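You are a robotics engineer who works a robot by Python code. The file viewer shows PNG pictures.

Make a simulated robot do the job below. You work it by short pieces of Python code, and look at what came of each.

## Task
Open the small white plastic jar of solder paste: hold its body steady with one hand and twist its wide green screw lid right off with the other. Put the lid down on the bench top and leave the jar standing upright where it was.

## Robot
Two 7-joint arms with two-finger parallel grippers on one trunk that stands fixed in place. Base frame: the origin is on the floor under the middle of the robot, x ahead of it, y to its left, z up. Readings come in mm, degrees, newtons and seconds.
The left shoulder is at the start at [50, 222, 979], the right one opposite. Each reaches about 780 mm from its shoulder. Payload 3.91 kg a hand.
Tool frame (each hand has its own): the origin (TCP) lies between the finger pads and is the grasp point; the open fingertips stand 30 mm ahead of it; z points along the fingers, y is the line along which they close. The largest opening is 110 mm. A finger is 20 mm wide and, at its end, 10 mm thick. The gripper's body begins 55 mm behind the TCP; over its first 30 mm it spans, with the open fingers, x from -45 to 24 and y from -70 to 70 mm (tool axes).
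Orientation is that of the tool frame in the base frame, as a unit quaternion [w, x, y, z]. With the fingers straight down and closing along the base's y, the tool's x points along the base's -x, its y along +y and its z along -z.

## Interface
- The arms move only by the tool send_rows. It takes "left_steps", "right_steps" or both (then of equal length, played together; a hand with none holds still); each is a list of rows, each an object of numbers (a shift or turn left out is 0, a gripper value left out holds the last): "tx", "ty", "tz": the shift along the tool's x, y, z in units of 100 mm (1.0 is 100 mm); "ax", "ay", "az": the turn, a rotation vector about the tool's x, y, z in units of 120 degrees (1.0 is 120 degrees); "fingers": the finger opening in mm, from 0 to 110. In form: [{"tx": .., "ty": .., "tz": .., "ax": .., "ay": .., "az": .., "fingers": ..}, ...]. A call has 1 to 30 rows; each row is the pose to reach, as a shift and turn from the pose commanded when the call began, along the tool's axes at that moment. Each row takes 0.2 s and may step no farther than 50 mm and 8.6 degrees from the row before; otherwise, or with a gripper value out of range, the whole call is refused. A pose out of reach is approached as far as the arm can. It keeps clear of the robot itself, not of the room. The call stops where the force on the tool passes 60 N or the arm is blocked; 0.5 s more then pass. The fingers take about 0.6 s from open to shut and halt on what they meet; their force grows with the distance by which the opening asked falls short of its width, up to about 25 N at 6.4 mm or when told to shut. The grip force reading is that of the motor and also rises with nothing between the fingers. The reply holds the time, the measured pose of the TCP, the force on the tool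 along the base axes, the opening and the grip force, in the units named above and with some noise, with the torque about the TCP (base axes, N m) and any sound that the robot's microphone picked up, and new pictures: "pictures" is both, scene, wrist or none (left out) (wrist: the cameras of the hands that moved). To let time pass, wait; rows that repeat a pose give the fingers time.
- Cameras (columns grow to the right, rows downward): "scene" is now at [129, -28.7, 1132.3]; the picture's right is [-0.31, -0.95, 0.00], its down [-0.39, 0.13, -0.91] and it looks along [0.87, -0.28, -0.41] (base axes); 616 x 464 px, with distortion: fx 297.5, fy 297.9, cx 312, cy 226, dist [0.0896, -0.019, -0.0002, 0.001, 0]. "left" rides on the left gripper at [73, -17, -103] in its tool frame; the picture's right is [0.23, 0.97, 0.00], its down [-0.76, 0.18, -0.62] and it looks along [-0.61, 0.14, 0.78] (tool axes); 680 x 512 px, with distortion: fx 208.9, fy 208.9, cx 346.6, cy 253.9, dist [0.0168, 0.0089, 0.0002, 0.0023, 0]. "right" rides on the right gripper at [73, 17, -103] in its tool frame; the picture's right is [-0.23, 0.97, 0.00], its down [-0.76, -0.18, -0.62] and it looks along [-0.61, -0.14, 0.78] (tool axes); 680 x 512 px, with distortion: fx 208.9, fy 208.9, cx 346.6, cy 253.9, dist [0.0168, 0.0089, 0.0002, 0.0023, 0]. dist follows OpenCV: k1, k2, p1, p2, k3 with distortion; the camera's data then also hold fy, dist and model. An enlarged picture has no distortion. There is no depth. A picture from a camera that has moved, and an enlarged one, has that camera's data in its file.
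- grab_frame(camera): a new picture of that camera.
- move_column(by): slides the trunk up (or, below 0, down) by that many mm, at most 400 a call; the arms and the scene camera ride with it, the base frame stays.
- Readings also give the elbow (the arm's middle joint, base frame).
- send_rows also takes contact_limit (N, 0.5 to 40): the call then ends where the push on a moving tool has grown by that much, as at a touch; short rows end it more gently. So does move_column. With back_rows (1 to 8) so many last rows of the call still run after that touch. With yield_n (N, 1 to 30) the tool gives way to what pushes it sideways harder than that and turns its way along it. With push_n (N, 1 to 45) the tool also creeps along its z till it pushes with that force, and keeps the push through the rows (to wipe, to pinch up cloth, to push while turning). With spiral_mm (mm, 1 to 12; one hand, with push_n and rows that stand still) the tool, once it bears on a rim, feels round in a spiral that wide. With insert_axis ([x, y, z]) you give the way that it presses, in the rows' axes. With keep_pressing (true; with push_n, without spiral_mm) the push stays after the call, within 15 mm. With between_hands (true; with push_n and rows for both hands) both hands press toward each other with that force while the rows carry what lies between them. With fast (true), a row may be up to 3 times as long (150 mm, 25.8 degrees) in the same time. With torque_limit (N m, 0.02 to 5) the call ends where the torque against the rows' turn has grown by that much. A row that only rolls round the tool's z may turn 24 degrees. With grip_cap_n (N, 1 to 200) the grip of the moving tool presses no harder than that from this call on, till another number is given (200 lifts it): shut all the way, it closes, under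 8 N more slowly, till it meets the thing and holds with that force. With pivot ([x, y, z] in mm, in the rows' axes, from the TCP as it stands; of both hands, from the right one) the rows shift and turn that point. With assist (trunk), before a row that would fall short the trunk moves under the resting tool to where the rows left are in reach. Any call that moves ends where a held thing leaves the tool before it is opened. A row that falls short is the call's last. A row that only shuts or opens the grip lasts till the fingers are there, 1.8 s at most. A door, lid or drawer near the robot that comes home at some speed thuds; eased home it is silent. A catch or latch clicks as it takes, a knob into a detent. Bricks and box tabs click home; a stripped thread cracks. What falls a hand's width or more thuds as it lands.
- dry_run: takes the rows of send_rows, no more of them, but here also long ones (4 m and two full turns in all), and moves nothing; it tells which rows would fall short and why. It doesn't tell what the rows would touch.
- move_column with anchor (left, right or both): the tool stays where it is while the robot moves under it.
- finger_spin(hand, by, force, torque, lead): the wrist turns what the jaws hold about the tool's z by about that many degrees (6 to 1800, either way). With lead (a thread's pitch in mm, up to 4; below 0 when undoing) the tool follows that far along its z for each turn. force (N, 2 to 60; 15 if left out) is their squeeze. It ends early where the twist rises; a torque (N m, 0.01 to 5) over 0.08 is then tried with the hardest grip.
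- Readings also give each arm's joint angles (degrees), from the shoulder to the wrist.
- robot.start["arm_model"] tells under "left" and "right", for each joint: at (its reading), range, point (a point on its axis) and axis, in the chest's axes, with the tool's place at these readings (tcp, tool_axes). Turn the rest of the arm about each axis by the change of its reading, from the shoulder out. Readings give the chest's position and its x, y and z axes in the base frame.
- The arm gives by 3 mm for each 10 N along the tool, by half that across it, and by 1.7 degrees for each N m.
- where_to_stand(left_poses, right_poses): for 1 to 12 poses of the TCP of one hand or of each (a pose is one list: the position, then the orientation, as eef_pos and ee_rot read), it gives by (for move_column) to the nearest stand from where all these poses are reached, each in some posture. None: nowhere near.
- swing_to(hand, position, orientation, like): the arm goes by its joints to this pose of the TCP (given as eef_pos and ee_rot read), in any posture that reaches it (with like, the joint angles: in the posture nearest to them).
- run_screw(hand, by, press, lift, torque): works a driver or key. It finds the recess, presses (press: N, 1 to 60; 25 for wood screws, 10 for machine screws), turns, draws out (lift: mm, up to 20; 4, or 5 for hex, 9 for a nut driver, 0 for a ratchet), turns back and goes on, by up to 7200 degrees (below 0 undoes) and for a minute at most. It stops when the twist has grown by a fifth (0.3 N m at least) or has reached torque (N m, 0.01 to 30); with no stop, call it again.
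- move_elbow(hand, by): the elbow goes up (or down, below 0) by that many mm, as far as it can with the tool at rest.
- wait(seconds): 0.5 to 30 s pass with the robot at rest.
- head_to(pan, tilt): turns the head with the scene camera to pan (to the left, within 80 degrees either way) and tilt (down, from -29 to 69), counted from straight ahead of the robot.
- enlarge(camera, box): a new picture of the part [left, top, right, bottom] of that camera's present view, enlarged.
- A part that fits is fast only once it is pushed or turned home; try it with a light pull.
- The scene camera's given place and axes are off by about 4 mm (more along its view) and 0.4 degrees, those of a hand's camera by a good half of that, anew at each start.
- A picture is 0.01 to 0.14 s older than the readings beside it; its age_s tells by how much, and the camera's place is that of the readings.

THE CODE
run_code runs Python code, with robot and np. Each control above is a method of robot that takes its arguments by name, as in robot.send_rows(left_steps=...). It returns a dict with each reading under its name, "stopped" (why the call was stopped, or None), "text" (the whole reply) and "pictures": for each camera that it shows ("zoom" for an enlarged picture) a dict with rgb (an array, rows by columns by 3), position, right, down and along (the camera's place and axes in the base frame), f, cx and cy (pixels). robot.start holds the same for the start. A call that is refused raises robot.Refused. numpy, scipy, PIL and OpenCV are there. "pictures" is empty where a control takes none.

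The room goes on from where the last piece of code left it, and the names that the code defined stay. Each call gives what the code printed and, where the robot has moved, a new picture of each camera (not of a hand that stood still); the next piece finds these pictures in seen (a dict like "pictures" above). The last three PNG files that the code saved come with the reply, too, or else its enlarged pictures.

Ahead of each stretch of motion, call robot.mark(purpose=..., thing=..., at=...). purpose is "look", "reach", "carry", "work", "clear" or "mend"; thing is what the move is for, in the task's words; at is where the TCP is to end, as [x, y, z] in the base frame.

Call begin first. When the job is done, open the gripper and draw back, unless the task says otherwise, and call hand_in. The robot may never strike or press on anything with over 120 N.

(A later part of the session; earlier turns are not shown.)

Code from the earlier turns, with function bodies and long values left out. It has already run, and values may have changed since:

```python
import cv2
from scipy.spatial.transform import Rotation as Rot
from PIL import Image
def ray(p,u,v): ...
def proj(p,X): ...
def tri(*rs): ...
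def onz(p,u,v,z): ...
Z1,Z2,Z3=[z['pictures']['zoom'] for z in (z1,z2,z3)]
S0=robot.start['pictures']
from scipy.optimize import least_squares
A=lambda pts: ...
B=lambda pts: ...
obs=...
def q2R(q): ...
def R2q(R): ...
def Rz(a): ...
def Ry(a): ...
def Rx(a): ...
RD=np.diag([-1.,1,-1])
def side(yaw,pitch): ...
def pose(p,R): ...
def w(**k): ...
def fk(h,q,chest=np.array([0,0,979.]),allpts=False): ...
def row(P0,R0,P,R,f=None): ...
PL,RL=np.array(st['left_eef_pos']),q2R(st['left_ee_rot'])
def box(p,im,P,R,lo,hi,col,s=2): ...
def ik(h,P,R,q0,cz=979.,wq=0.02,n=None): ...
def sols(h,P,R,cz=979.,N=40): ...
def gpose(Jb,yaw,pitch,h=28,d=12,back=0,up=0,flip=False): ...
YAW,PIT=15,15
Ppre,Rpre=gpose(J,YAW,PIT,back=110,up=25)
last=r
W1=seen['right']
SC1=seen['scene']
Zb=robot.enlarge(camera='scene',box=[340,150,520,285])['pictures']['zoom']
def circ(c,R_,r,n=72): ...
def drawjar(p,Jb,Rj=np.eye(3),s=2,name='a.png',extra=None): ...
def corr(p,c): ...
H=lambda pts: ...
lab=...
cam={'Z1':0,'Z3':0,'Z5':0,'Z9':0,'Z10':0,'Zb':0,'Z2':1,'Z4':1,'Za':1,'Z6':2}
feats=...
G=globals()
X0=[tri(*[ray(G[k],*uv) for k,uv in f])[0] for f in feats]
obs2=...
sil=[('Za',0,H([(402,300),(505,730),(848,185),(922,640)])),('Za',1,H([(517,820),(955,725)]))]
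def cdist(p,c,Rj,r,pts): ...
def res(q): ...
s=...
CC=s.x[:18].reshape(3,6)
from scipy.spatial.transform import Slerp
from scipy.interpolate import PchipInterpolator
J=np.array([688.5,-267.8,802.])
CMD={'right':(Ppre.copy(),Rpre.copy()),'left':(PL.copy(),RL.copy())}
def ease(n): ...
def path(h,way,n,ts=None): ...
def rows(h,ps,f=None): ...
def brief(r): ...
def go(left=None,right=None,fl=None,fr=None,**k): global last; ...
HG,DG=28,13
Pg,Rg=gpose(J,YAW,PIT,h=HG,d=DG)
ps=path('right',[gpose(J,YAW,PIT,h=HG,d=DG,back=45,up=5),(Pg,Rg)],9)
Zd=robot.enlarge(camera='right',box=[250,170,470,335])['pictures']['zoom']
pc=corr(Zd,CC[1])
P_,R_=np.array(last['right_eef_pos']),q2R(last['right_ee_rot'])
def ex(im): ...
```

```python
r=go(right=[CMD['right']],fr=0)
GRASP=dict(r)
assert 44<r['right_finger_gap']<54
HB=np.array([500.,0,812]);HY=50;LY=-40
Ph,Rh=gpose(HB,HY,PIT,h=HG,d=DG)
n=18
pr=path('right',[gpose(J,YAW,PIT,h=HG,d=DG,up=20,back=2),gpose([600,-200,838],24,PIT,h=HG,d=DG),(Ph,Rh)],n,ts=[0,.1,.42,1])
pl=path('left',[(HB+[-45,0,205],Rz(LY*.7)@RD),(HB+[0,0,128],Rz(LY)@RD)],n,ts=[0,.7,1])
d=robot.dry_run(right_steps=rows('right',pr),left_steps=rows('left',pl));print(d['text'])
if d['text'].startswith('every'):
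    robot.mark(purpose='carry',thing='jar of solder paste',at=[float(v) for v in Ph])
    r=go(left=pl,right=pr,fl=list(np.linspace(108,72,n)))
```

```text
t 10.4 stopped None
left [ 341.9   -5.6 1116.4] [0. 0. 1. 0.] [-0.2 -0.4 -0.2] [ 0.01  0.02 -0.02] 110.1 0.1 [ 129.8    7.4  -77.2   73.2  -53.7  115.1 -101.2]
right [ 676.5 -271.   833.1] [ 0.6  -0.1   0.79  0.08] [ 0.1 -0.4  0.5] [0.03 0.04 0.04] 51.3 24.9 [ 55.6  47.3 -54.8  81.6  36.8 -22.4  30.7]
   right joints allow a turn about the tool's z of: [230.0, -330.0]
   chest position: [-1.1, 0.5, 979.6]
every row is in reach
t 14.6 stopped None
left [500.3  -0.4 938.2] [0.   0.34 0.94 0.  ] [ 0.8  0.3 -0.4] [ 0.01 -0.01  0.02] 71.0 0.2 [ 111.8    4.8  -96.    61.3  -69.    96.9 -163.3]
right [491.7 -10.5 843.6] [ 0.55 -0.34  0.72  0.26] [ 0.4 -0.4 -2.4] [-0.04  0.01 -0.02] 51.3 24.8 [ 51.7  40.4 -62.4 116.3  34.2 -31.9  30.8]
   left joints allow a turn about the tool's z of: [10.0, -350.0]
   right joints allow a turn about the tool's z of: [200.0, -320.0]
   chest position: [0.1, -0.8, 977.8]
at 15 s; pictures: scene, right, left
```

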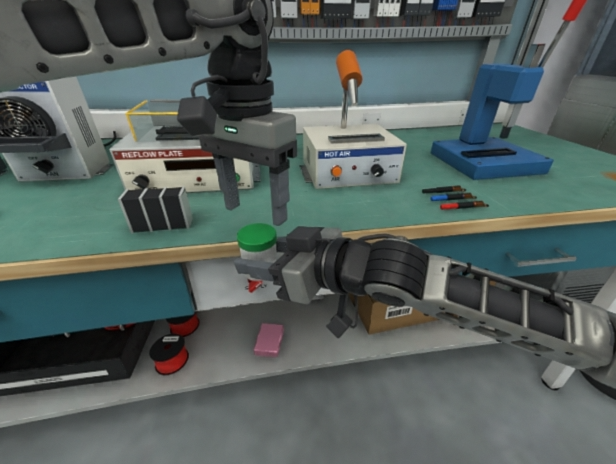

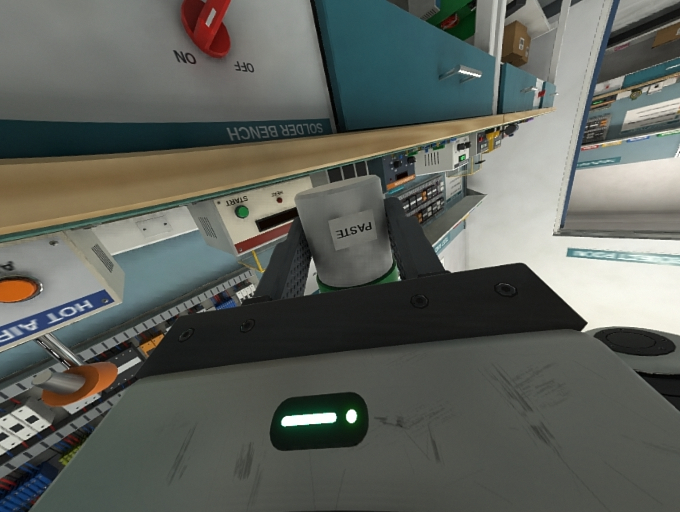

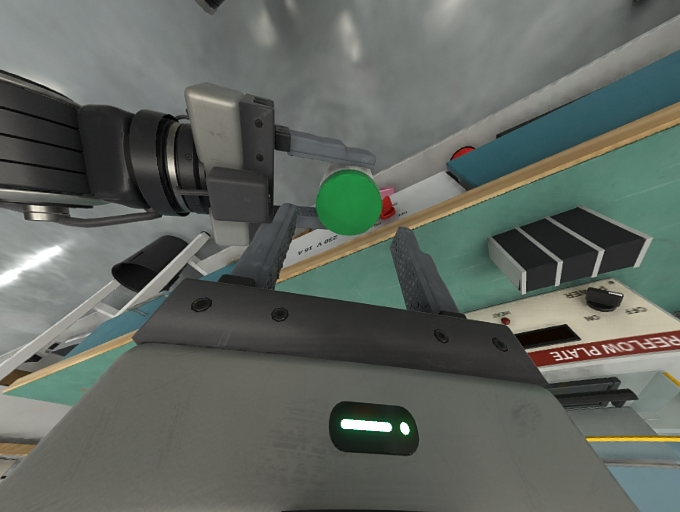

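```python
Ze=robot.enlarge(camera='left',box=[250,130,450,280])['pictures']['zoom']
Zf=robot.enlarge(camera='scene',box=[185,175,335,288])['pictures']['zoom']
Zg=robot.enlarge(camera='right',box=[250,160,470,325])['pictures']['zoom']
def cur(h,r=None):
    r=r or last;return np.array(r[h+'_eef_pos']),q2R(r[h+'_ee_rot']),r[h+'_finger_gap']
def fing(pc):
    def ex(im):
        for h in ('left','right'):
            P_,R_,g=cur(h)
            box(pc,im,P_,R_,[-10,g/2,-20],[10,g/2+10,30],(255,255,0));box(pc,im,P_,R_,[-10,-g/2-10,-20],[10,-g/2,30],(255,255,0))
    return ex
Pr,Rr,_=cur('right');Jb=Pr+Rr[:,2]*DG-[0,0,HG];print(Jb)
for p,c,nm in ((Ze,np.zeros(6),'a.png'),(Zf,CC[0],'b.png')):
    pc=corr(p,c);drawjar(pc,Jb,name=nm,extra=fing(pc))
```

```text
[499.75  -0.88 812.18]
at 15 s; pictures: a.png, b.png
```

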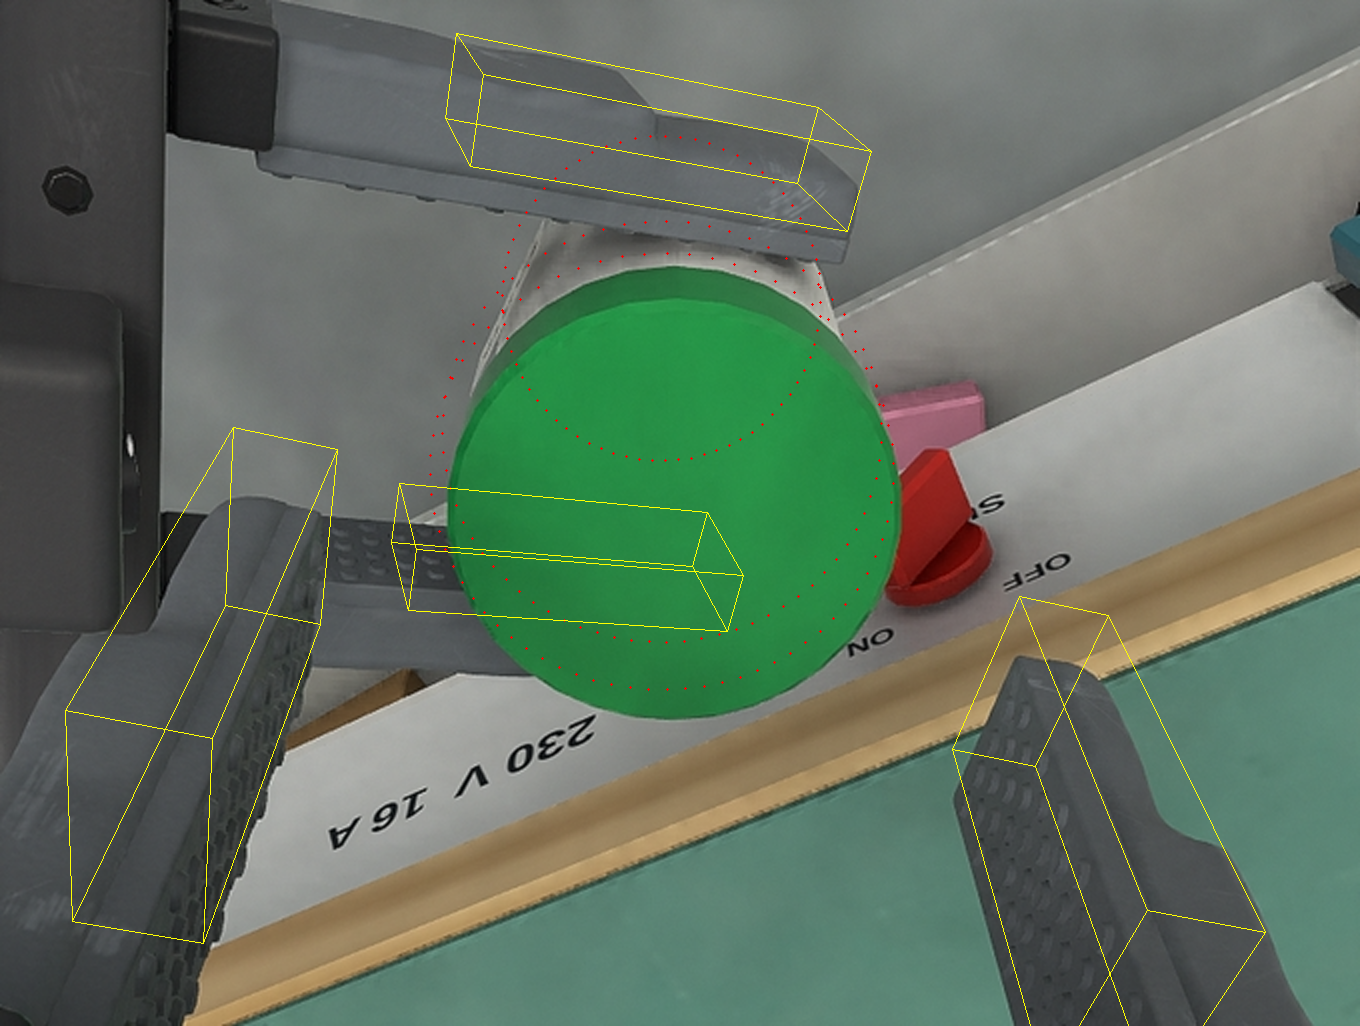

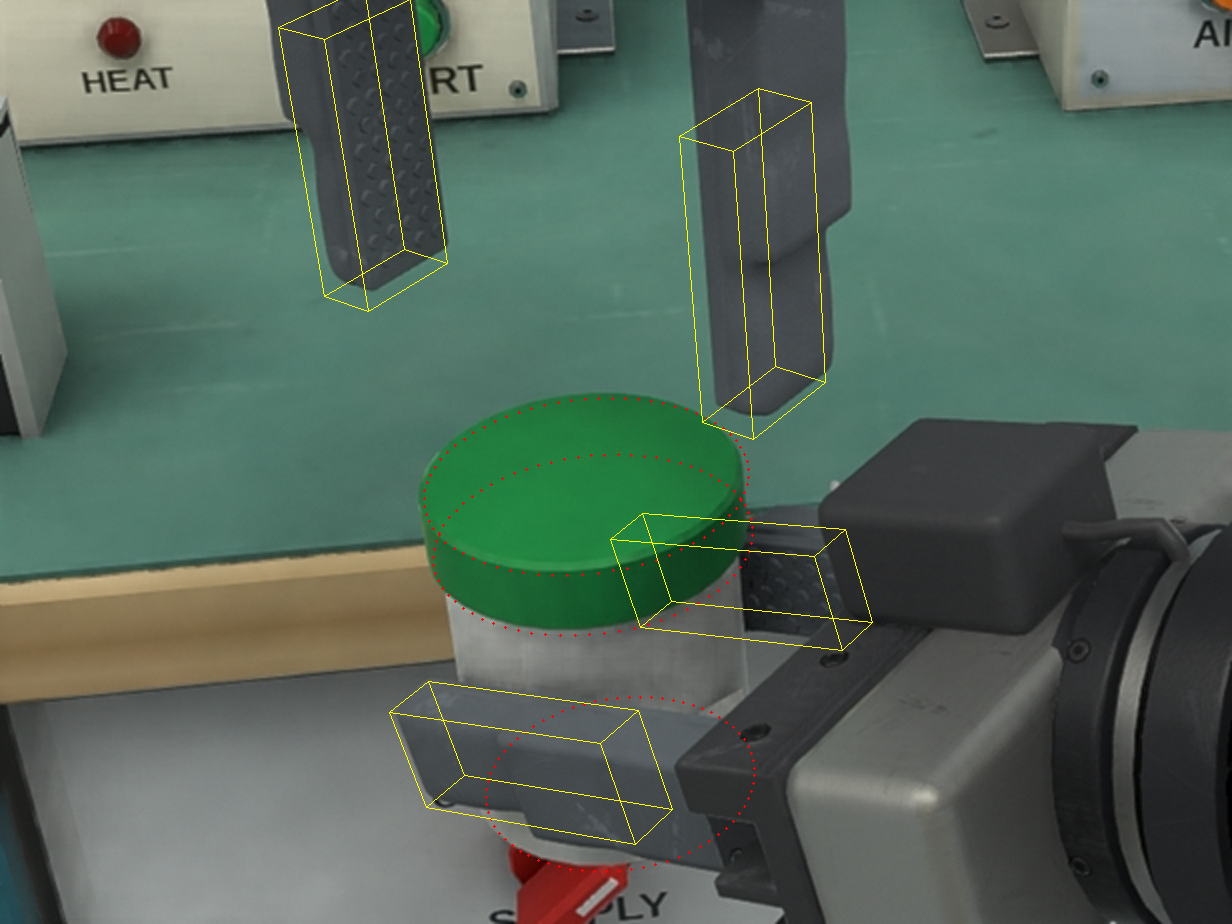

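```python
Pl,Rl,gl=cur('left')
tips=[(0,(322,514),(10,-gl/2,30)),(0,(1016,657),(10,gl/2,30)),(0,(953,797),(-10,gl/2,30)),(1,(373,290),(10,gl/2,30)),(1,(447,246),(-10,gl/2,30)),(1,(716,409),(10,-gl/2,30))]
lo_=[(0,0,H([(448,510),(480,620),(560,690),(670,719),(780,692),(865,615),(902,505)])),(0,1,H([(500,362),(580,292),(680,266),(780,293),(840,342)])),
(1,0,H([(422,480),(480,425),(600,393),(700,415),(742,460)])),(1,1,H([(447,595),(500,622),(570,630),(660,610),(730,568)]))]
def res(q):
    C=q[:12].reshape(2,6);c=q[12:15];rl,hl,wf=q[15:18]
    P=[corr(Ze,C[0]),corr(Zf,CC[0]+C[1])]
    r=list(C[0]/[3,3,2,.2,.2,.2])+list(C[1]/[4,4,4,.2,.2,.2])+[(rl-27.8)/.3,(hl-11.5)/.7,(wf-.95)/.05]
    for i,uv,X in tips: r+=list((proj(P[i],Pl+Rl@(np.array(X)*[wf,1,1]))[0]-H([uv])[0])/1.5)
    for i,k,pts in lo_: r+=list(cdist(P[i],c-[0,0,hl*k],np.eye(3),rl,pts)/1.)
    return r
s=least_squares(res,np.r_[np.zeros(12),Jb+[0,0,68],28,12,1]);print(s.x,np.abs(s.fun).max())
print('lid top in left tool',Rl.T@(s.x[12:15]-Pl))
print(Rl,Rot.from_matrix(Rr@CMD['right'][1].T).as_rotvec(degrees=True),Rot.from_matrix(q2R(GRASP['right_ee_rot'])@Rg.T).as_rotvec(degrees=True))
```

```text
[  0.79  -5.76   1.56   0.04   0.01   0.07  -2.44   1.45   7.73  -0.16   0.01  -0.07 501.29   1.13 876.47  27.4   11.65   0.93] 2.4232856862373864
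lid top in left tool [ 0.22  1.81 61.73]
[[-0.77  0.64  0.  ]
 [ 0.64  0.77  0.  ]
 [ 0.    0.   -1.  ]] [-0.16  0.17  0.05] [ 0.08  0.09 -0.01]
at 15 s; pictures: none, as the robot has not moved
```

```python
g=robot.grab_frame(camera='left');print(g['text'])
print(Ze['position'],g['pictures']['left']['position'],Pl+Rl@[73,-17,-103],S0['left']['position'],PL+RL@[73,-17,-103])
print(Zg['position'],Pr+Rr@[73,17,-103])
```

```text
taken
[ 433.5   32.3 1041.4] [ 433.5   32.3 1041.4] [ 433.38   33.36 1041.2 ] [ 269.3  -24.6 1217.7] [ 268.9  -22.6 1219.4]
[402.5 -89.5 800.4] [402.53 -90.47 800.24]
at 15 s; pictures: none, as the robot has not moved
```

```python
P0,R0=CMD['left']
Plid=P0+R0@[0.1,1.5,41]
robot.mark(purpose='reach',thing='green screw lid',at=[float(v) for v in Pl+R0@[0.1,1.5,41]])
r=go(left=path('left',[(Plid,R0)],5))
Zh=robot.enlarge(camera='left',box=[250,160,450,310])['pictures']['zoom']
Zi=robot.enlarge(camera='scene',box=[205,200,315,283])['pictures']['zoom']
Zj=robot.enlarge(camera='right',box=[290,220,430,325])['pictures']['zoom']
```

```text
t 15.9 stopped None
left [500.9   0.6 896.7] [0.   0.34 0.94 0.  ] [-0.2  0.  -0.2] [-0.04  0.    0.01] 71.0 0.1 [ 109.     6.2  -98.9   65.7  -70.1   91.8 -161.5]
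right [491.8 -10.7 843.9] [ 0.55 -0.34  0.72  0.26] [-0.2  0.1 -1.7] [-0.04  0.01  0.01] 51.3 25.3 [ 51.8  40.4 -62.4 116.4  34.3 -32.   30.8]
   left joints allow a turn about the tool's z of: [10.0, -350.0]
   chest position: [0.1, -0.8, 977.7]
at 16 s; pictures: scene, left, 101_zoom.png, 102_zoom.png, 103_zoom.png
```

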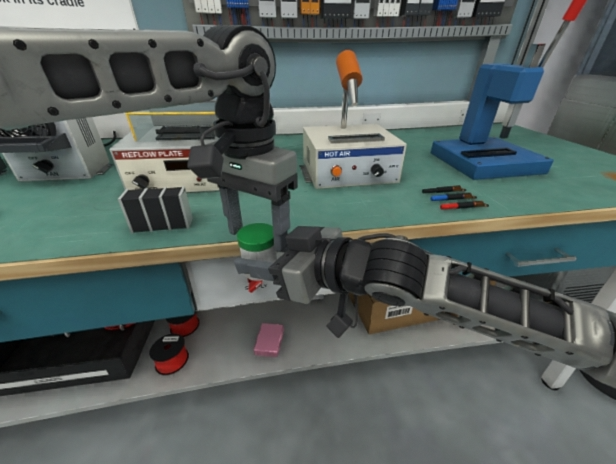

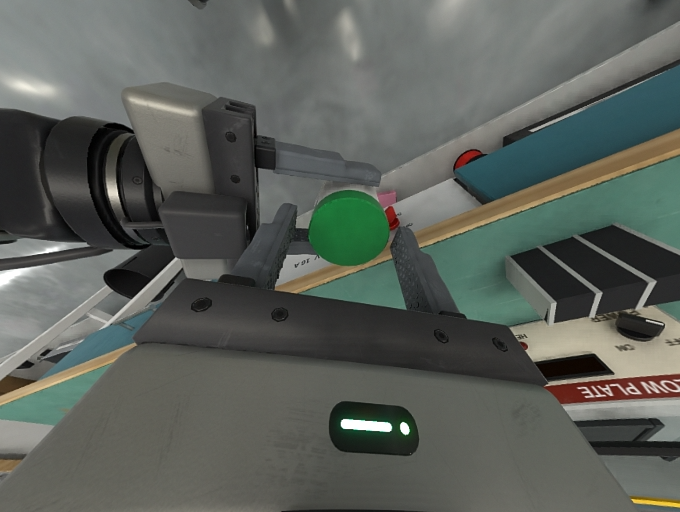

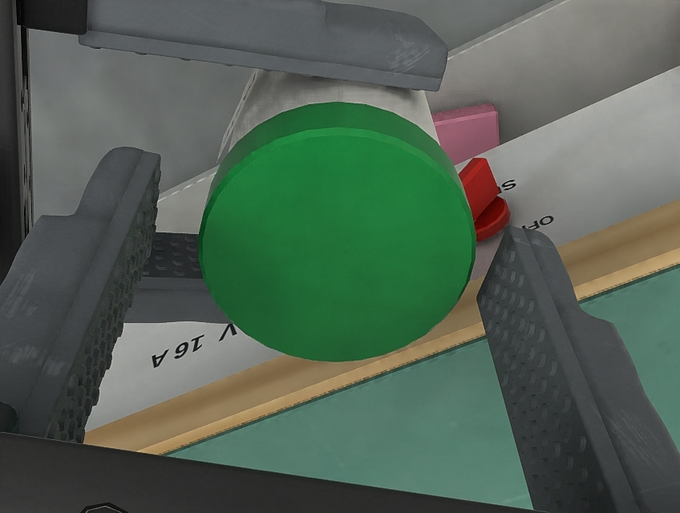

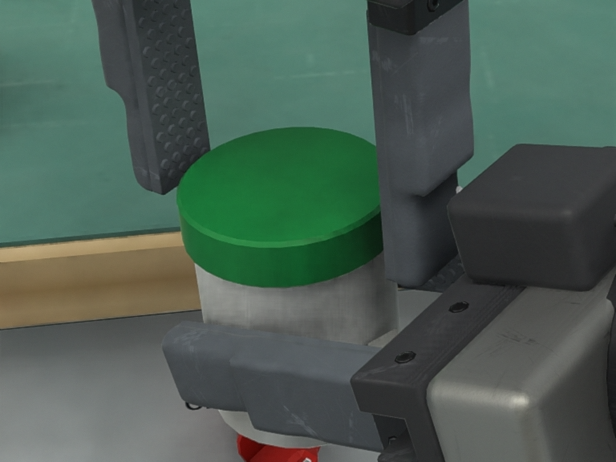

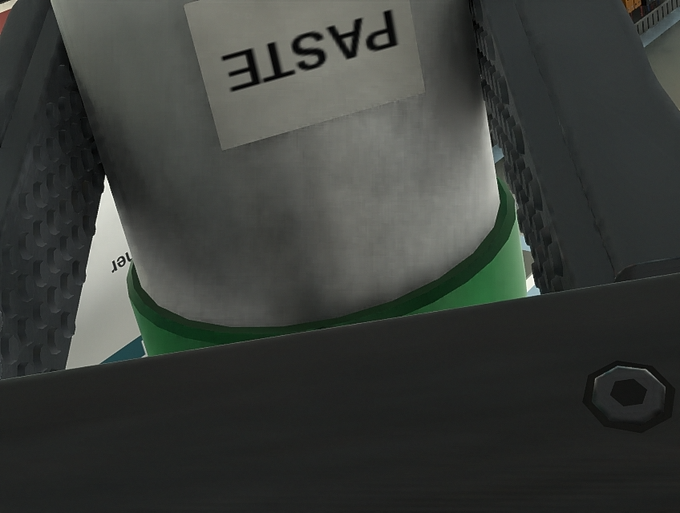

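```python
Pl2,Rl2,_=cur('left')
def green(p):
    a=p['rgb'].astype(int);m=((a[...,1]-a[...,0]>45)&(a[...,1]-a[...,2]>28)).astype(np.uint8)
    cs,_=cv2.findContours(m,cv2.RETR_EXTERNAL,cv2.CHAIN_APPROX_NONE);c=max(cs,key=cv2.contourArea)[:,0]
    return c[::max(1,len(c)//40)].astype(float)
def sild(p,c,rl,hl,pts):
    X=np.vstack([circ(c,np.eye(3),rl-.8),circ(c-[0,0,.8],np.eye(3),rl),circ(c-[0,0,hl-.8],np.eye(3),rl),circ(c-[0,0,hl],np.eye(3),rl-.8)])
    from scipy.spatial import ConvexHull
    E=ConvexHull(proj(p,X)).equations
    return (pts@E[:,:2].T+E[:,2]).max(1)+.5
Gs=[green(p) for p in (Ze,Zf,Zh,Zi)];Gs[3]=Gs[3][Gs[3][:,0]<372]
tips2=tips+[(3,(163,195),(10,gl/2,30))]
def res(q):
    C=q[:12].reshape(2,6);c=q[12:15];rl,hl,wf=q[15:18]
    P=[corr(Ze,C[0]),corr(Zf,CC[0]+C[1]),corr(Zh,C[0]),corr(Zi,CC[0]+C[1])]
    r=list(C[0]/[3,3,2,.2,.2,.2])+list(C[1]/[4,4,4,.2,.2,.2])+[(rl-27.8)/.5,(hl-12.3)/.7,(wf-.95)/.05]
    for i,uv,X in tips2: r+=list((proj(P[i],(Pl2 if i>1 else Pl)+Rl@(np.array(X)*[wf,1,1]))[0]-(uv if i>1 else H([uv])[0]))/1.5)
    for i in range(4): r+=list(sild(P[i],c,rl,hl,Gs[i])/2.)
    return r
s=least_squares(res,s.x,loss='soft_l1');print(s.x,np.abs(s.fun).max())
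print('lid top in left tool',Rl2.T@(s.x[12:15]-Pl2));CL=s.x[:6].copy()
tr=[dict(az=-a/120,tz=-0.03*a/360) for a in np.arange(20,331,10.7)]
print(robot.dry_run(left_steps=tr)['text'])
```

```text
[ -3.11  -3.91   1.74   0.76   1.31   0.53  -0.67   0.73  -0.07  -0.43  -0.01   0.28 501.07   1.92 877.11  27.27  13.53   0.93] 15.155416474226712
lid top in left tool [ 0.72  1.12 19.59]
every row is in reach
at 16 s; pictures: scene
```

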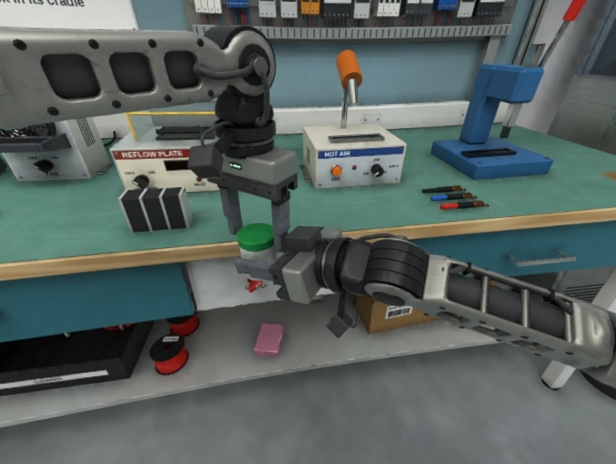

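```python
P0,R0=CMD['left']
r=go(left=[(P0+R0@[0.3,0.8,0.3],R0)],fl=0)
assert 52<r['left_finger_gap']<58
robot.mark(purpose='work',thing='green screw lid',at=[float(v) for v in np.array(r['left_eef_pos'])+[0,0,3]])
def twist(deg,n,lead=3.,shift=(0,0,0),**k):
    global last
    P0,R0=CMD['left'];sh=R0.T@np.array(shift,float)
    tr=[dict(az=float(-deg*e/120),tz=float((-lead*deg/360+sh[2])*e/100),tx=float(sh[0]*e/100),ty=float(sh[1]*e/100)) for e in ease(n)]
    r=robot.send_rows(left_steps=tr,**k);last=r
    CMD['left']=(P0+[0,0,lead*deg/360]+np.array(shift),R0@Rz(-deg)) if not r['stopped'] else cur('left',r)[:2]
    brief(r);return r
r=twist(110,10)
Zk=robot.enlarge(camera='right',box=[250,160,470,325])['pictures']['zoom']
Zl=robot.enlarge(camera='scene',box=[205,200,315,283])['pictures']['zoom']
```

```text
t 16.9 stopped None
left [499.7   2.1 898.4] [0.   0.34 0.94 0.  ] [0.  0.5 0. ] [ 0.   -0.01  0.01] 54.6 25.3 [ 108.9    6.4  -99.    65.8  -70.2   91.8 -161.7]
right [491.8 -10.6 843.8] [ 0.55 -0.34  0.72  0.26] [ 1.2 -0.1 -1.7] [-0.05  0.03 -0.01] 51.3 24.9 [ 51.8  40.4 -62.4 116.3  34.3 -32.   30.8]
   left joints allow a turn about the tool's z of: [10.0, -350.0]
   chest position: [-0.0, -0.8, 977.7]
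t 19.3 stopped None
left [501.4   0.6 899.5] [-0.   -0.57  0.82  0.  ] [-0.7  1.1 -0.4] [ 0.   -0.03 -0.07] 54.1 23.7 [ 115.3    4.6 -110.    65.4  -59.7   85.8  -54.8]
right [491.7 -10.8 844. ] [ 0.55 -0.33  0.72  0.26] [ 1.4  0.3 -2.3] [0.03 0.08 0.07] 51.0 23.6 [ 51.5  40.3 -62.2 116.4  33.8 -32.3  31.1]
   left joints allow a turn about the tool's z of: [120.0, -240.0]
   chest position: [0.1, -0.8, 978.2]
at 19 s; pictures: scene, left, 109_zoom.png, 110_zoom.png
```

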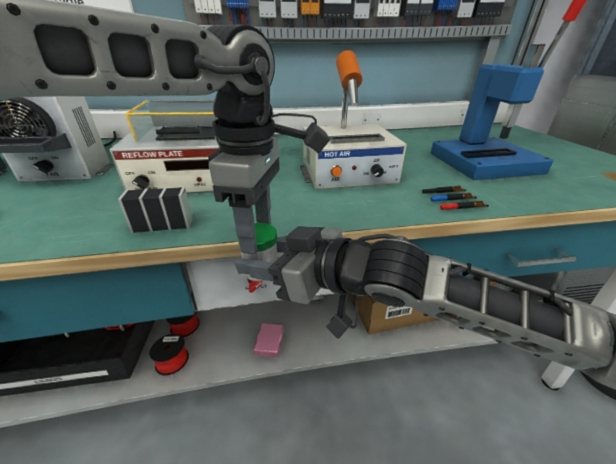

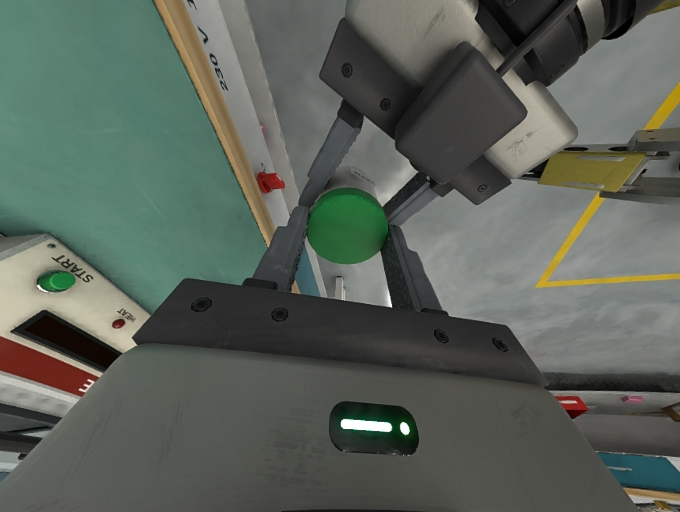

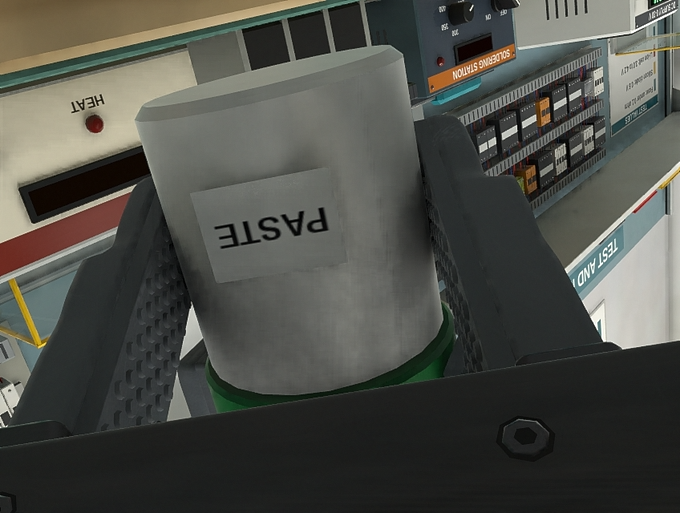

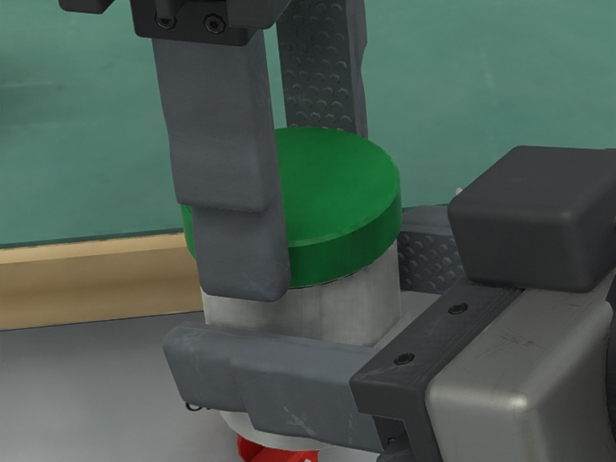

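```python
r=twist(215,14)
Zm=robot.enlarge(camera='right',box=[250,160,470,325])['pictures']['zoom']
Zn=robot.enlarge(camera='scene',box=[205,200,315,283])['pictures']['zoom']
```

```text
t 22.6 stopped None
left [500.6  -0.  900.4] [ 0.    0.61  0.79 -0.  ] [-2.  -1.8  0.1] [-0.06  0.02  0.01] 54.1 24.1 [ 126.    -1.1 -129.2   65.5  -39.5   76.4  152.2]
right [491.6 -10.2 843.3] [ 0.55 -0.33  0.72  0.26] [ 0.9  2.8 -2.5] [-0.12  0.07  0.02] 51.0 23.9 [ 51.6  40.2 -62.2 116.5  33.8 -32.6  31.1]
   left joints allow a turn about the tool's z of: [330.0, -30.0]
   chest position: [-1.0, -0.3, 978.2]
at 23 s; pictures: scene, left, 113_zoom.png, 114_zoom.png
```

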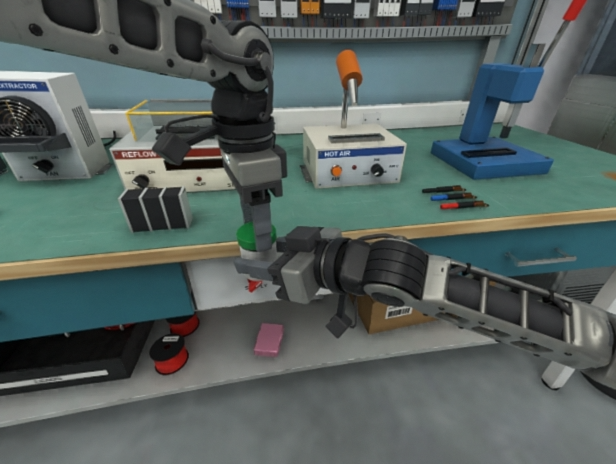

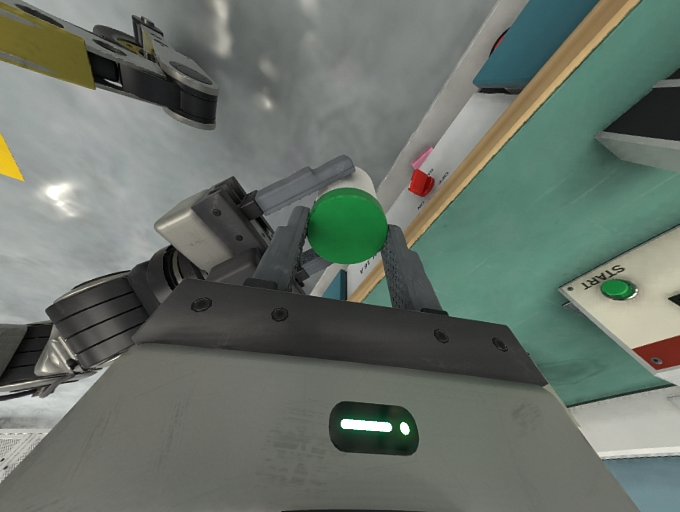

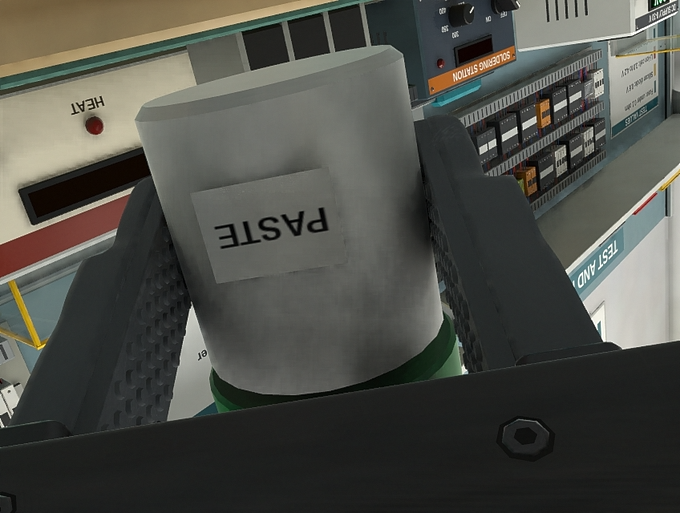

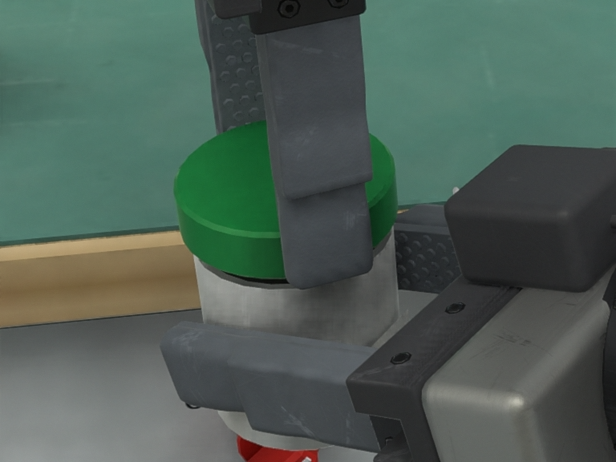

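```python
P0,R0=CMD['left']
robot.mark(purpose='work',thing='green screw lid',at=[float(v) for v in np.array(last['left_eef_pos'])+[0,0,18]])
r=go(left=[(P0+[-.4,-.5,z],R0) for z in (1.5,3,5,8,12.5,17)],contact_limit=6)
Zo=robot.enlarge(camera='scene',box=[205,190,315,273])['pictures']['zoom']
```

```text
t 24.2 stopped None
left [501.1   1.6 919.3] [ 0.    0.61  0.79 -0.  ] [-0.3 -0.2  0.2] [-0.03  0.    0.  ] 54.1 24.5 [ 127.1   -1.1 -128.4   64.1  -38.9   78.8  151.5]
right [491.5 -10.7 843.6] [ 0.55 -0.33  0.72  0.26] [ 0.3  0.1 -2.3] [-0.03  0.04 -0.01] 51.0 24.1 [ 51.5  40.3 -62.1 116.6  33.7 -32.5  31.2]
   left joints allow a turn about the tool's z of: [330.0, -30.0]
   chest position: [-1.1, -0.3, 978.2]
at 24 s; pictures: scene, left, 117_zoom.png
```

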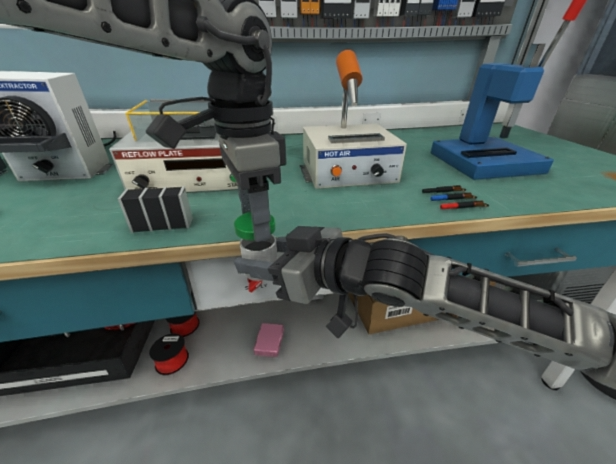

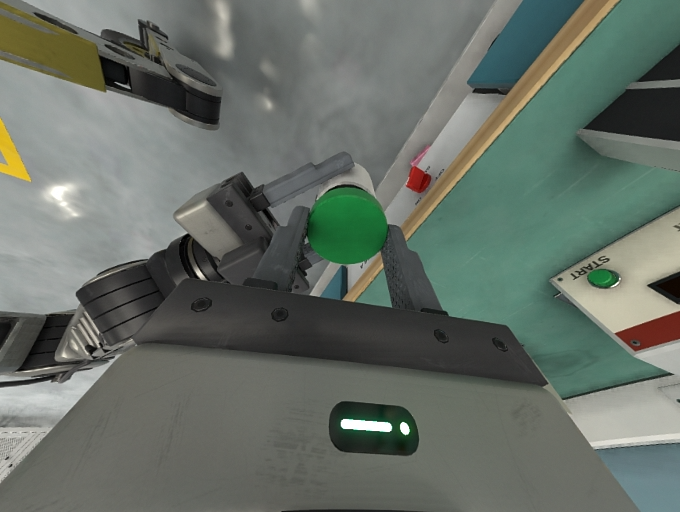

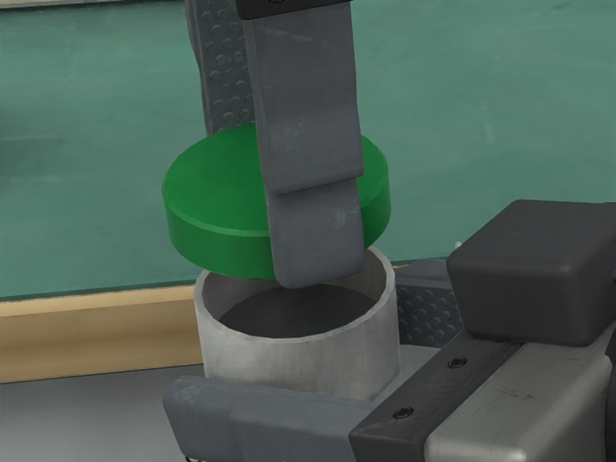

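```python
Image.fromarray(np.hstack([Zg['rgb'],Zm['rgb']])).save('a.png')
def textc(p,b):
    a=p['rgb'].astype(float).mean(2)[b[1]:b[3],b[0]:b[2]];m=a<0.45*np.median(a);v,u=np.nonzero(m);return u.mean()+b[0],v.mean()+b[1]
Pr,Rr,_=cur('right');Jc=Pr+Rr[:,2]*(DG+2)
for p,b in ((Zg,(255,185,395,245)),(Zm,(208,195,335,255))):
    uv=textc(p,b);o,d=ray(corr(p,CC[1]),*uv)
    e=(o-Jc)[:2];t=min(np.roots([d[:2]@d[:2],2*e@d[:2],e@e-26.3**2]));X=o+d*t-Jc
    print(uv,X,np.degrees(np.arctan2(-X[1],-X[0]))-HY)
sc=corr(SC1,CC[0])
for u,v in [(131,233),(188,229),(192,218),(150,253),(220,246)]: print(onz(sc,u,v,801))
def lidpose(x,y,z,t,dirn=-14):
    R=Rz(dirn)@Ry(-t)@Rz(180)@RD
    return np.array([x,y,z+28*np.sin(np.radians(t))])-R[:,2]*31,R
P0,R0=CMD['left'];n=22
for x,y,t in [(640,72,6),(642,72,7),(645,72,8),(645,72,9),(648,72,10)]:
    Pe,Re=lidpose(x,y,813,t)
    Rm=Slerp([0,1],Rot.from_matrix([R0,Re]))([.12,.65]).as_matrix()
    pl=path('left',[(P0+[8,10,12],Rm[0]),(np.array([600,60,895.]),Rm[1]),(Pe,Re)],n,ts=[0,.15,.62,1])
    print(x,y,t,robot.dry_run(left_steps=rows('left',pl+[lidpose(x,y,798,t)]))['text'])
```

```text
(np.float64(324.3117283950617), np.float64(217.55246913580248)) [-22.4  -13.77  -6.08] -18.41578164053839
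(np.float64(274.1212435233161), np.float64(228.16269430051813)) [-15.62 -21.16  -7.79] 3.5652336915705476
[664.64 234.72 801.  ]
[662.01 135.31 801.  ]
[704.52 134.71 801.  ]
[593.08 183.98 801.  ]
[593.81  70.33 801.  ]
640 72 6 every row is in reach
642 72 7 every row is in reach
645 72 8 every row is in reach
645 72 9 every row is in reach
648 72 10 every row is in reach
at 24 s; pictures: scene, a.png
```

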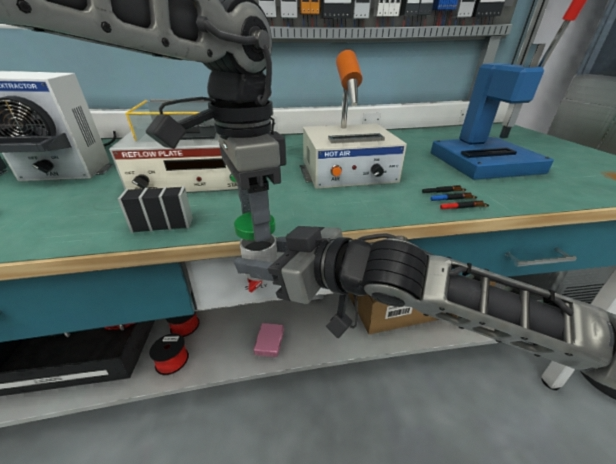

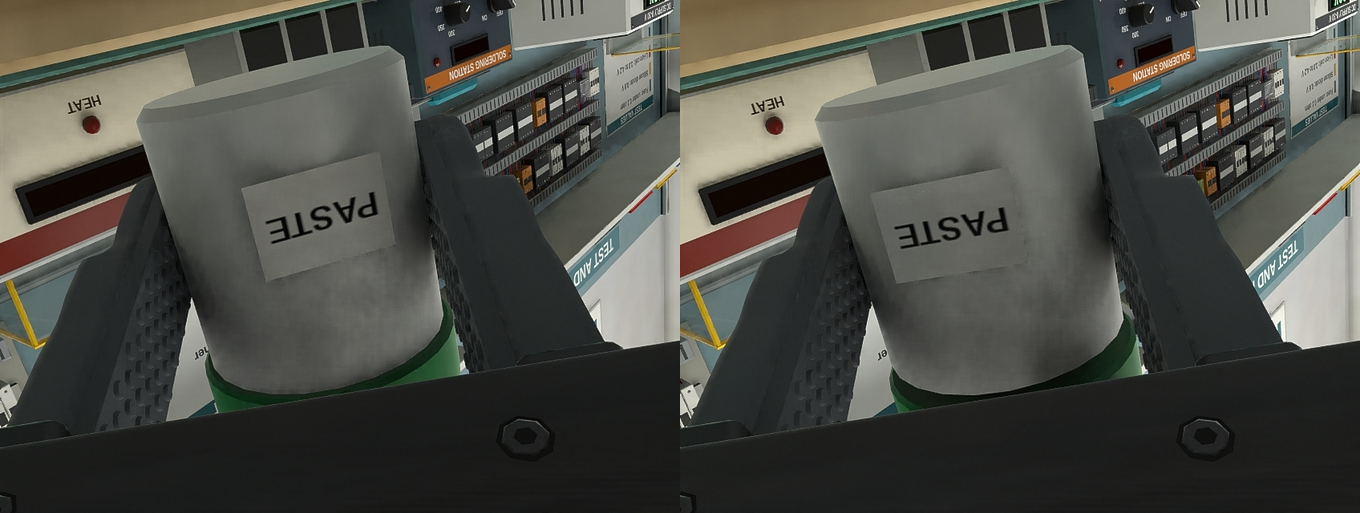

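```python
LX,LYY,LT=641,70,7;n=22;YB=YAW-22
P0,R0=CMD['left']
Pe,Re=lidpose(LX,LYY,812,LT)
Rm=Slerp([0,1],Rot.from_matrix([R0,Re]))([.12,.65]).as_matrix()
pl=path('left',[(P0+[8,10,14],Rm[0]),(np.array([600,58,895.]),Rm[1]),(Pe,Re)],n,ts=[0,.15,.62,1])
pr=path('right',[gpose([505,-45,816],44,PIT,h=HG,d=DG),gpose([580,-205,835],16,PIT,h=HG,d=DG),gpose(J+[-8,2,22],YB+1.5,PIT,h=HG,d=DG),gpose(J,YB,PIT,h=HG,d=DG,up=7)],n,ts=[0,.17,.57,.9,1])
d=robot.dry_run(right_steps=rows('right',pr),left_steps=rows('left',pl));print(d['text'])
if d['text'].startswith('every'):
    robot.mark(purpose='carry',thing='green screw lid',at=[float(v) for v in lidpose(LX,LYY,801,LT)[0]])
    r=go(left=pl,right=pr)
    Zp=robot.enlarge(camera='scene',box=[150,165,290,270])['pictures']['zoom']
```

```text
every row is in reach
t 28.9 stopped None
left [636.7  69.7 845.5] [ 0.01  0.99 -0.12  0.06] [-0.5 -0.2  0.2] [-0.05  0.01 -0.01] 54.1 24.1 [  99.2   -8.1 -117.8   14.8  -60.5   84.7    7.1]
right [ 676.1 -266.   840.1] [ 0.61  0.05  0.79 -0.04] [-0.6  0.1 -1.9] [0.01 0.   0.02] 51.0 24.2 [ 49.1  35.3 -43.1  86.8   1.2 -49.7  53.8]
   left joints allow a turn about the tool's z of: [180.0, -170.0]
   right joints allow a turn about the tool's z of: [190.0, -300.0]
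   chest position: [-0.9, -0.5, 978.7]
at 29 s; pictures: scene, right, left, 127_zoom.png
```

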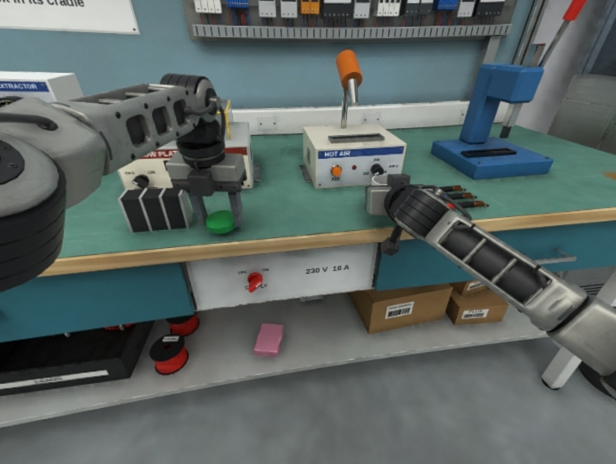

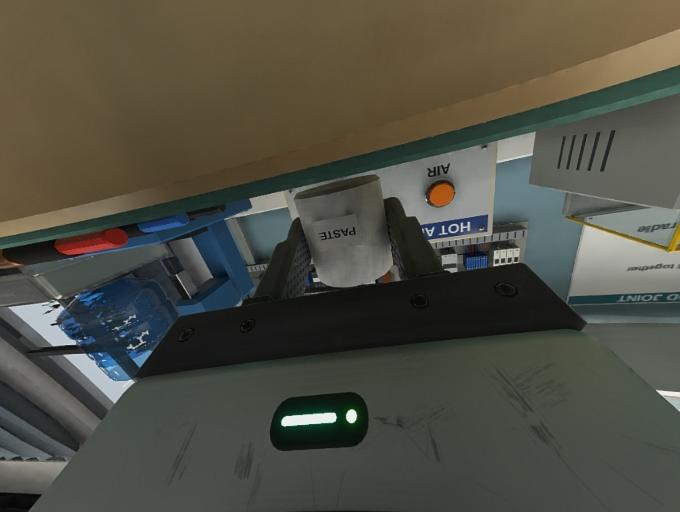

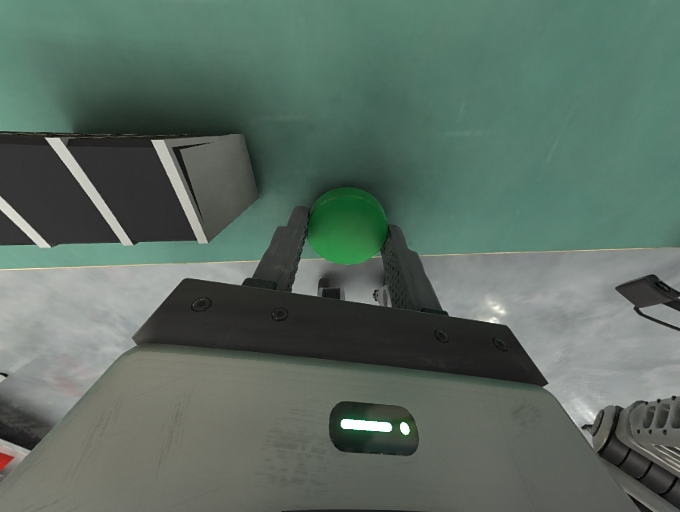

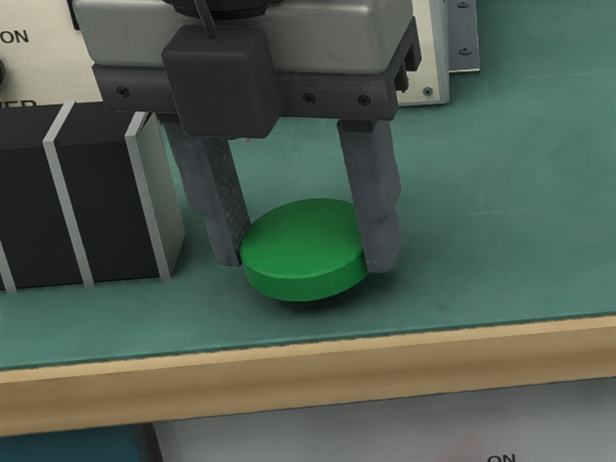

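```python
r=go(left=[lidpose(LX,LYY,z,LT) for z in (809,806.5,804.5,803,801.7,800.4,799.1,797.8,796.5,795)],contact_limit=3)
Zp=robot.enlarge(camera='scene',box=[170,185,270,260])['pictures']['zoom']
```

```text
t 30.9 stopped stopped in row 8 (left hand): the force on the tool changed by as much as was asked; the commanded pose now lies on the row's line, as far along as the tool got
left [635.8  70.2 835.6] [ 0.01  0.99 -0.12  0.06] [0.4 0.1 1.2] [0.   0.02 0.03] 54.1 24.6 [  98.9   -6.8 -118.    17.7  -60.8   83.1    8.5]
right [ 675.8 -265.9  840.4] [ 0.61  0.05  0.79 -0.04] [-0.1 -0.1 -2.6] [-0.01  0.04  0.01] 51.0 24.5 [ 49.1  35.3 -43.1  86.8   1.3 -49.7  53.8]
   left joints allow a turn about the tool's z of: [180.0, -170.0]
   chest position: [-1.1, -0.4, 978.7]
   stopped in row 8 (left hand): the force on the tool changed by as much as was asked; the commanded pose now lies on the row's line, as far along as the tool got
at 31 s; pictures: scene, left, 130_zoom.png
```

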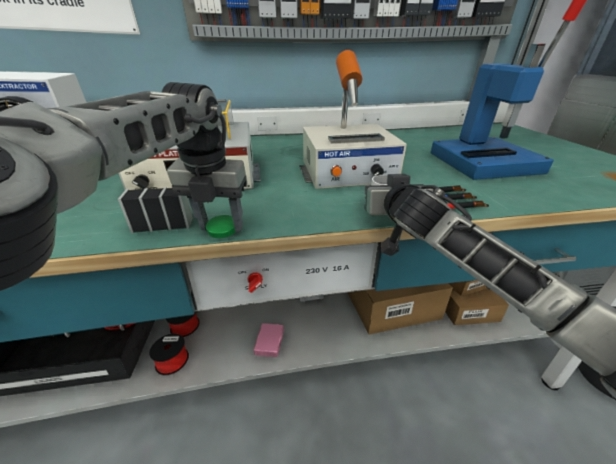

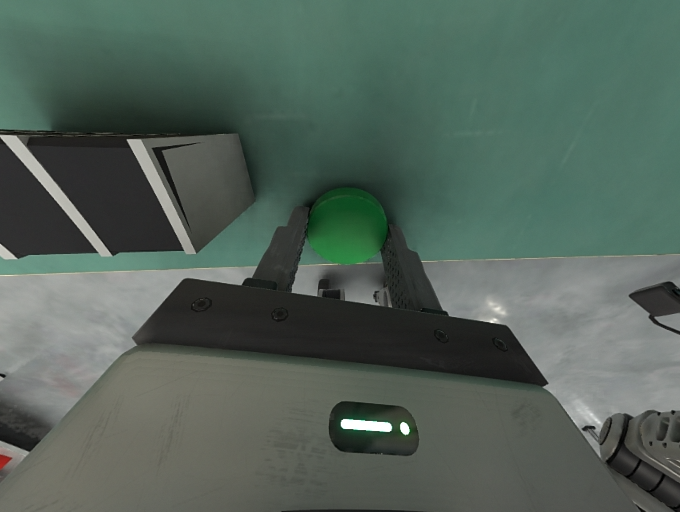

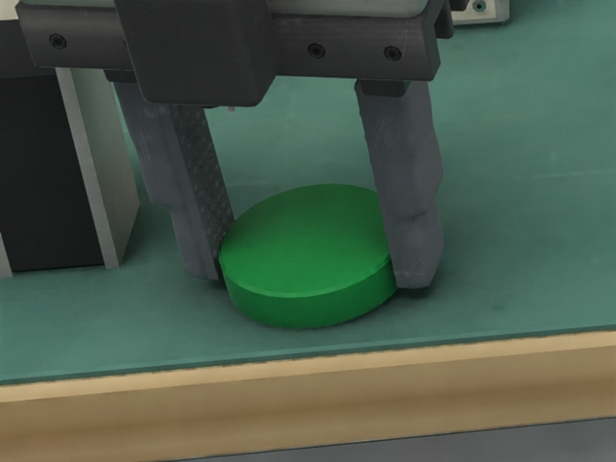

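```python
P0,R0=CMD['left']
Pend=P0+[-95,25,110]
robot.mark(purpose='clear',thing='green screw lid',at=[float(v) for v in Pend])
pl=[(P0,R0)]*3+path('left',[(P0+[-7,2,32],R0),(Pend,R0)],8,ts=[0,.33,1])
print(robot.dry_run(left_steps=rows('left',pl))['text'])
r=go(left=pl,fl=[58,64,70]+[70]*8)
robot.mark(purpose='carry',thing='jar of solder paste',at=[float(v) for v in gpose(J,YB,PIT,h=HG,d=DG)[0]])
r=go(right=[gpose(J,YB,PIT,h=HG,d=DG,up=u) for u in (4.5,2.7,1.4,.2,-1,-2.2,-3.4)],contact_limit=3.5)
```

```text
every row is in reach
t 33.7 stopped None
left [541.5  96.1 945.4] [ 0.01  0.99 -0.12  0.06] [ 0.2 -0.4  0. ] [ 0.03  0.03 -0.01] 69.9 0.1 [ 122.3   16.7 -115.    68.1  -59.9   83.3   30.6]
right [ 675.7 -266.   840.6] [ 0.61  0.05  0.79 -0.04] [ 0.  -0.4 -1.9] [-0.01  0.02  0.04] 51.0 24.1 [ 49.1  35.3 -43.   86.8   1.3 -49.7  53.8]
   left joints allow a turn about the tool's z of: [200.0, -150.0]
   chest position: [-1.2, -0.4, 978.7]
t 35.8 stopped stopped in row 7 (right hand): the force on the tool changed by as much as was asked; the commanded pose now lies on the row's line, as far along as the tool got
left [542.1  96.5 944.8] [ 0.01  0.99 -0.12  0.06] [-0.8 -0.4  0.1] [ 0.   -0.03  0.01] 69.9 0.0 [ 122.1   16.6 -115.    67.7  -59.8   83.4   30.4]
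right [ 675.6 -266.4  833.1] [ 0.61  0.05  0.79 -0.04] [ 0.  -0.6 -0.5] [0.03 0.03 0.03] 51.0 24.4 [ 48.3  35.  -42.9  86.3   0.4 -48.9  54.3]
   right joints allow a turn about the tool's z of: [180.0, -300.0]
   chest position: [-1.2, -0.3, 978.7]
   stopped in row 7 (right hand): the force on the tool changed by as much as was asked; the commanded pose now lies on the row's line, as far along as the tool got
at 36 s; pictures: scene, right, left
```

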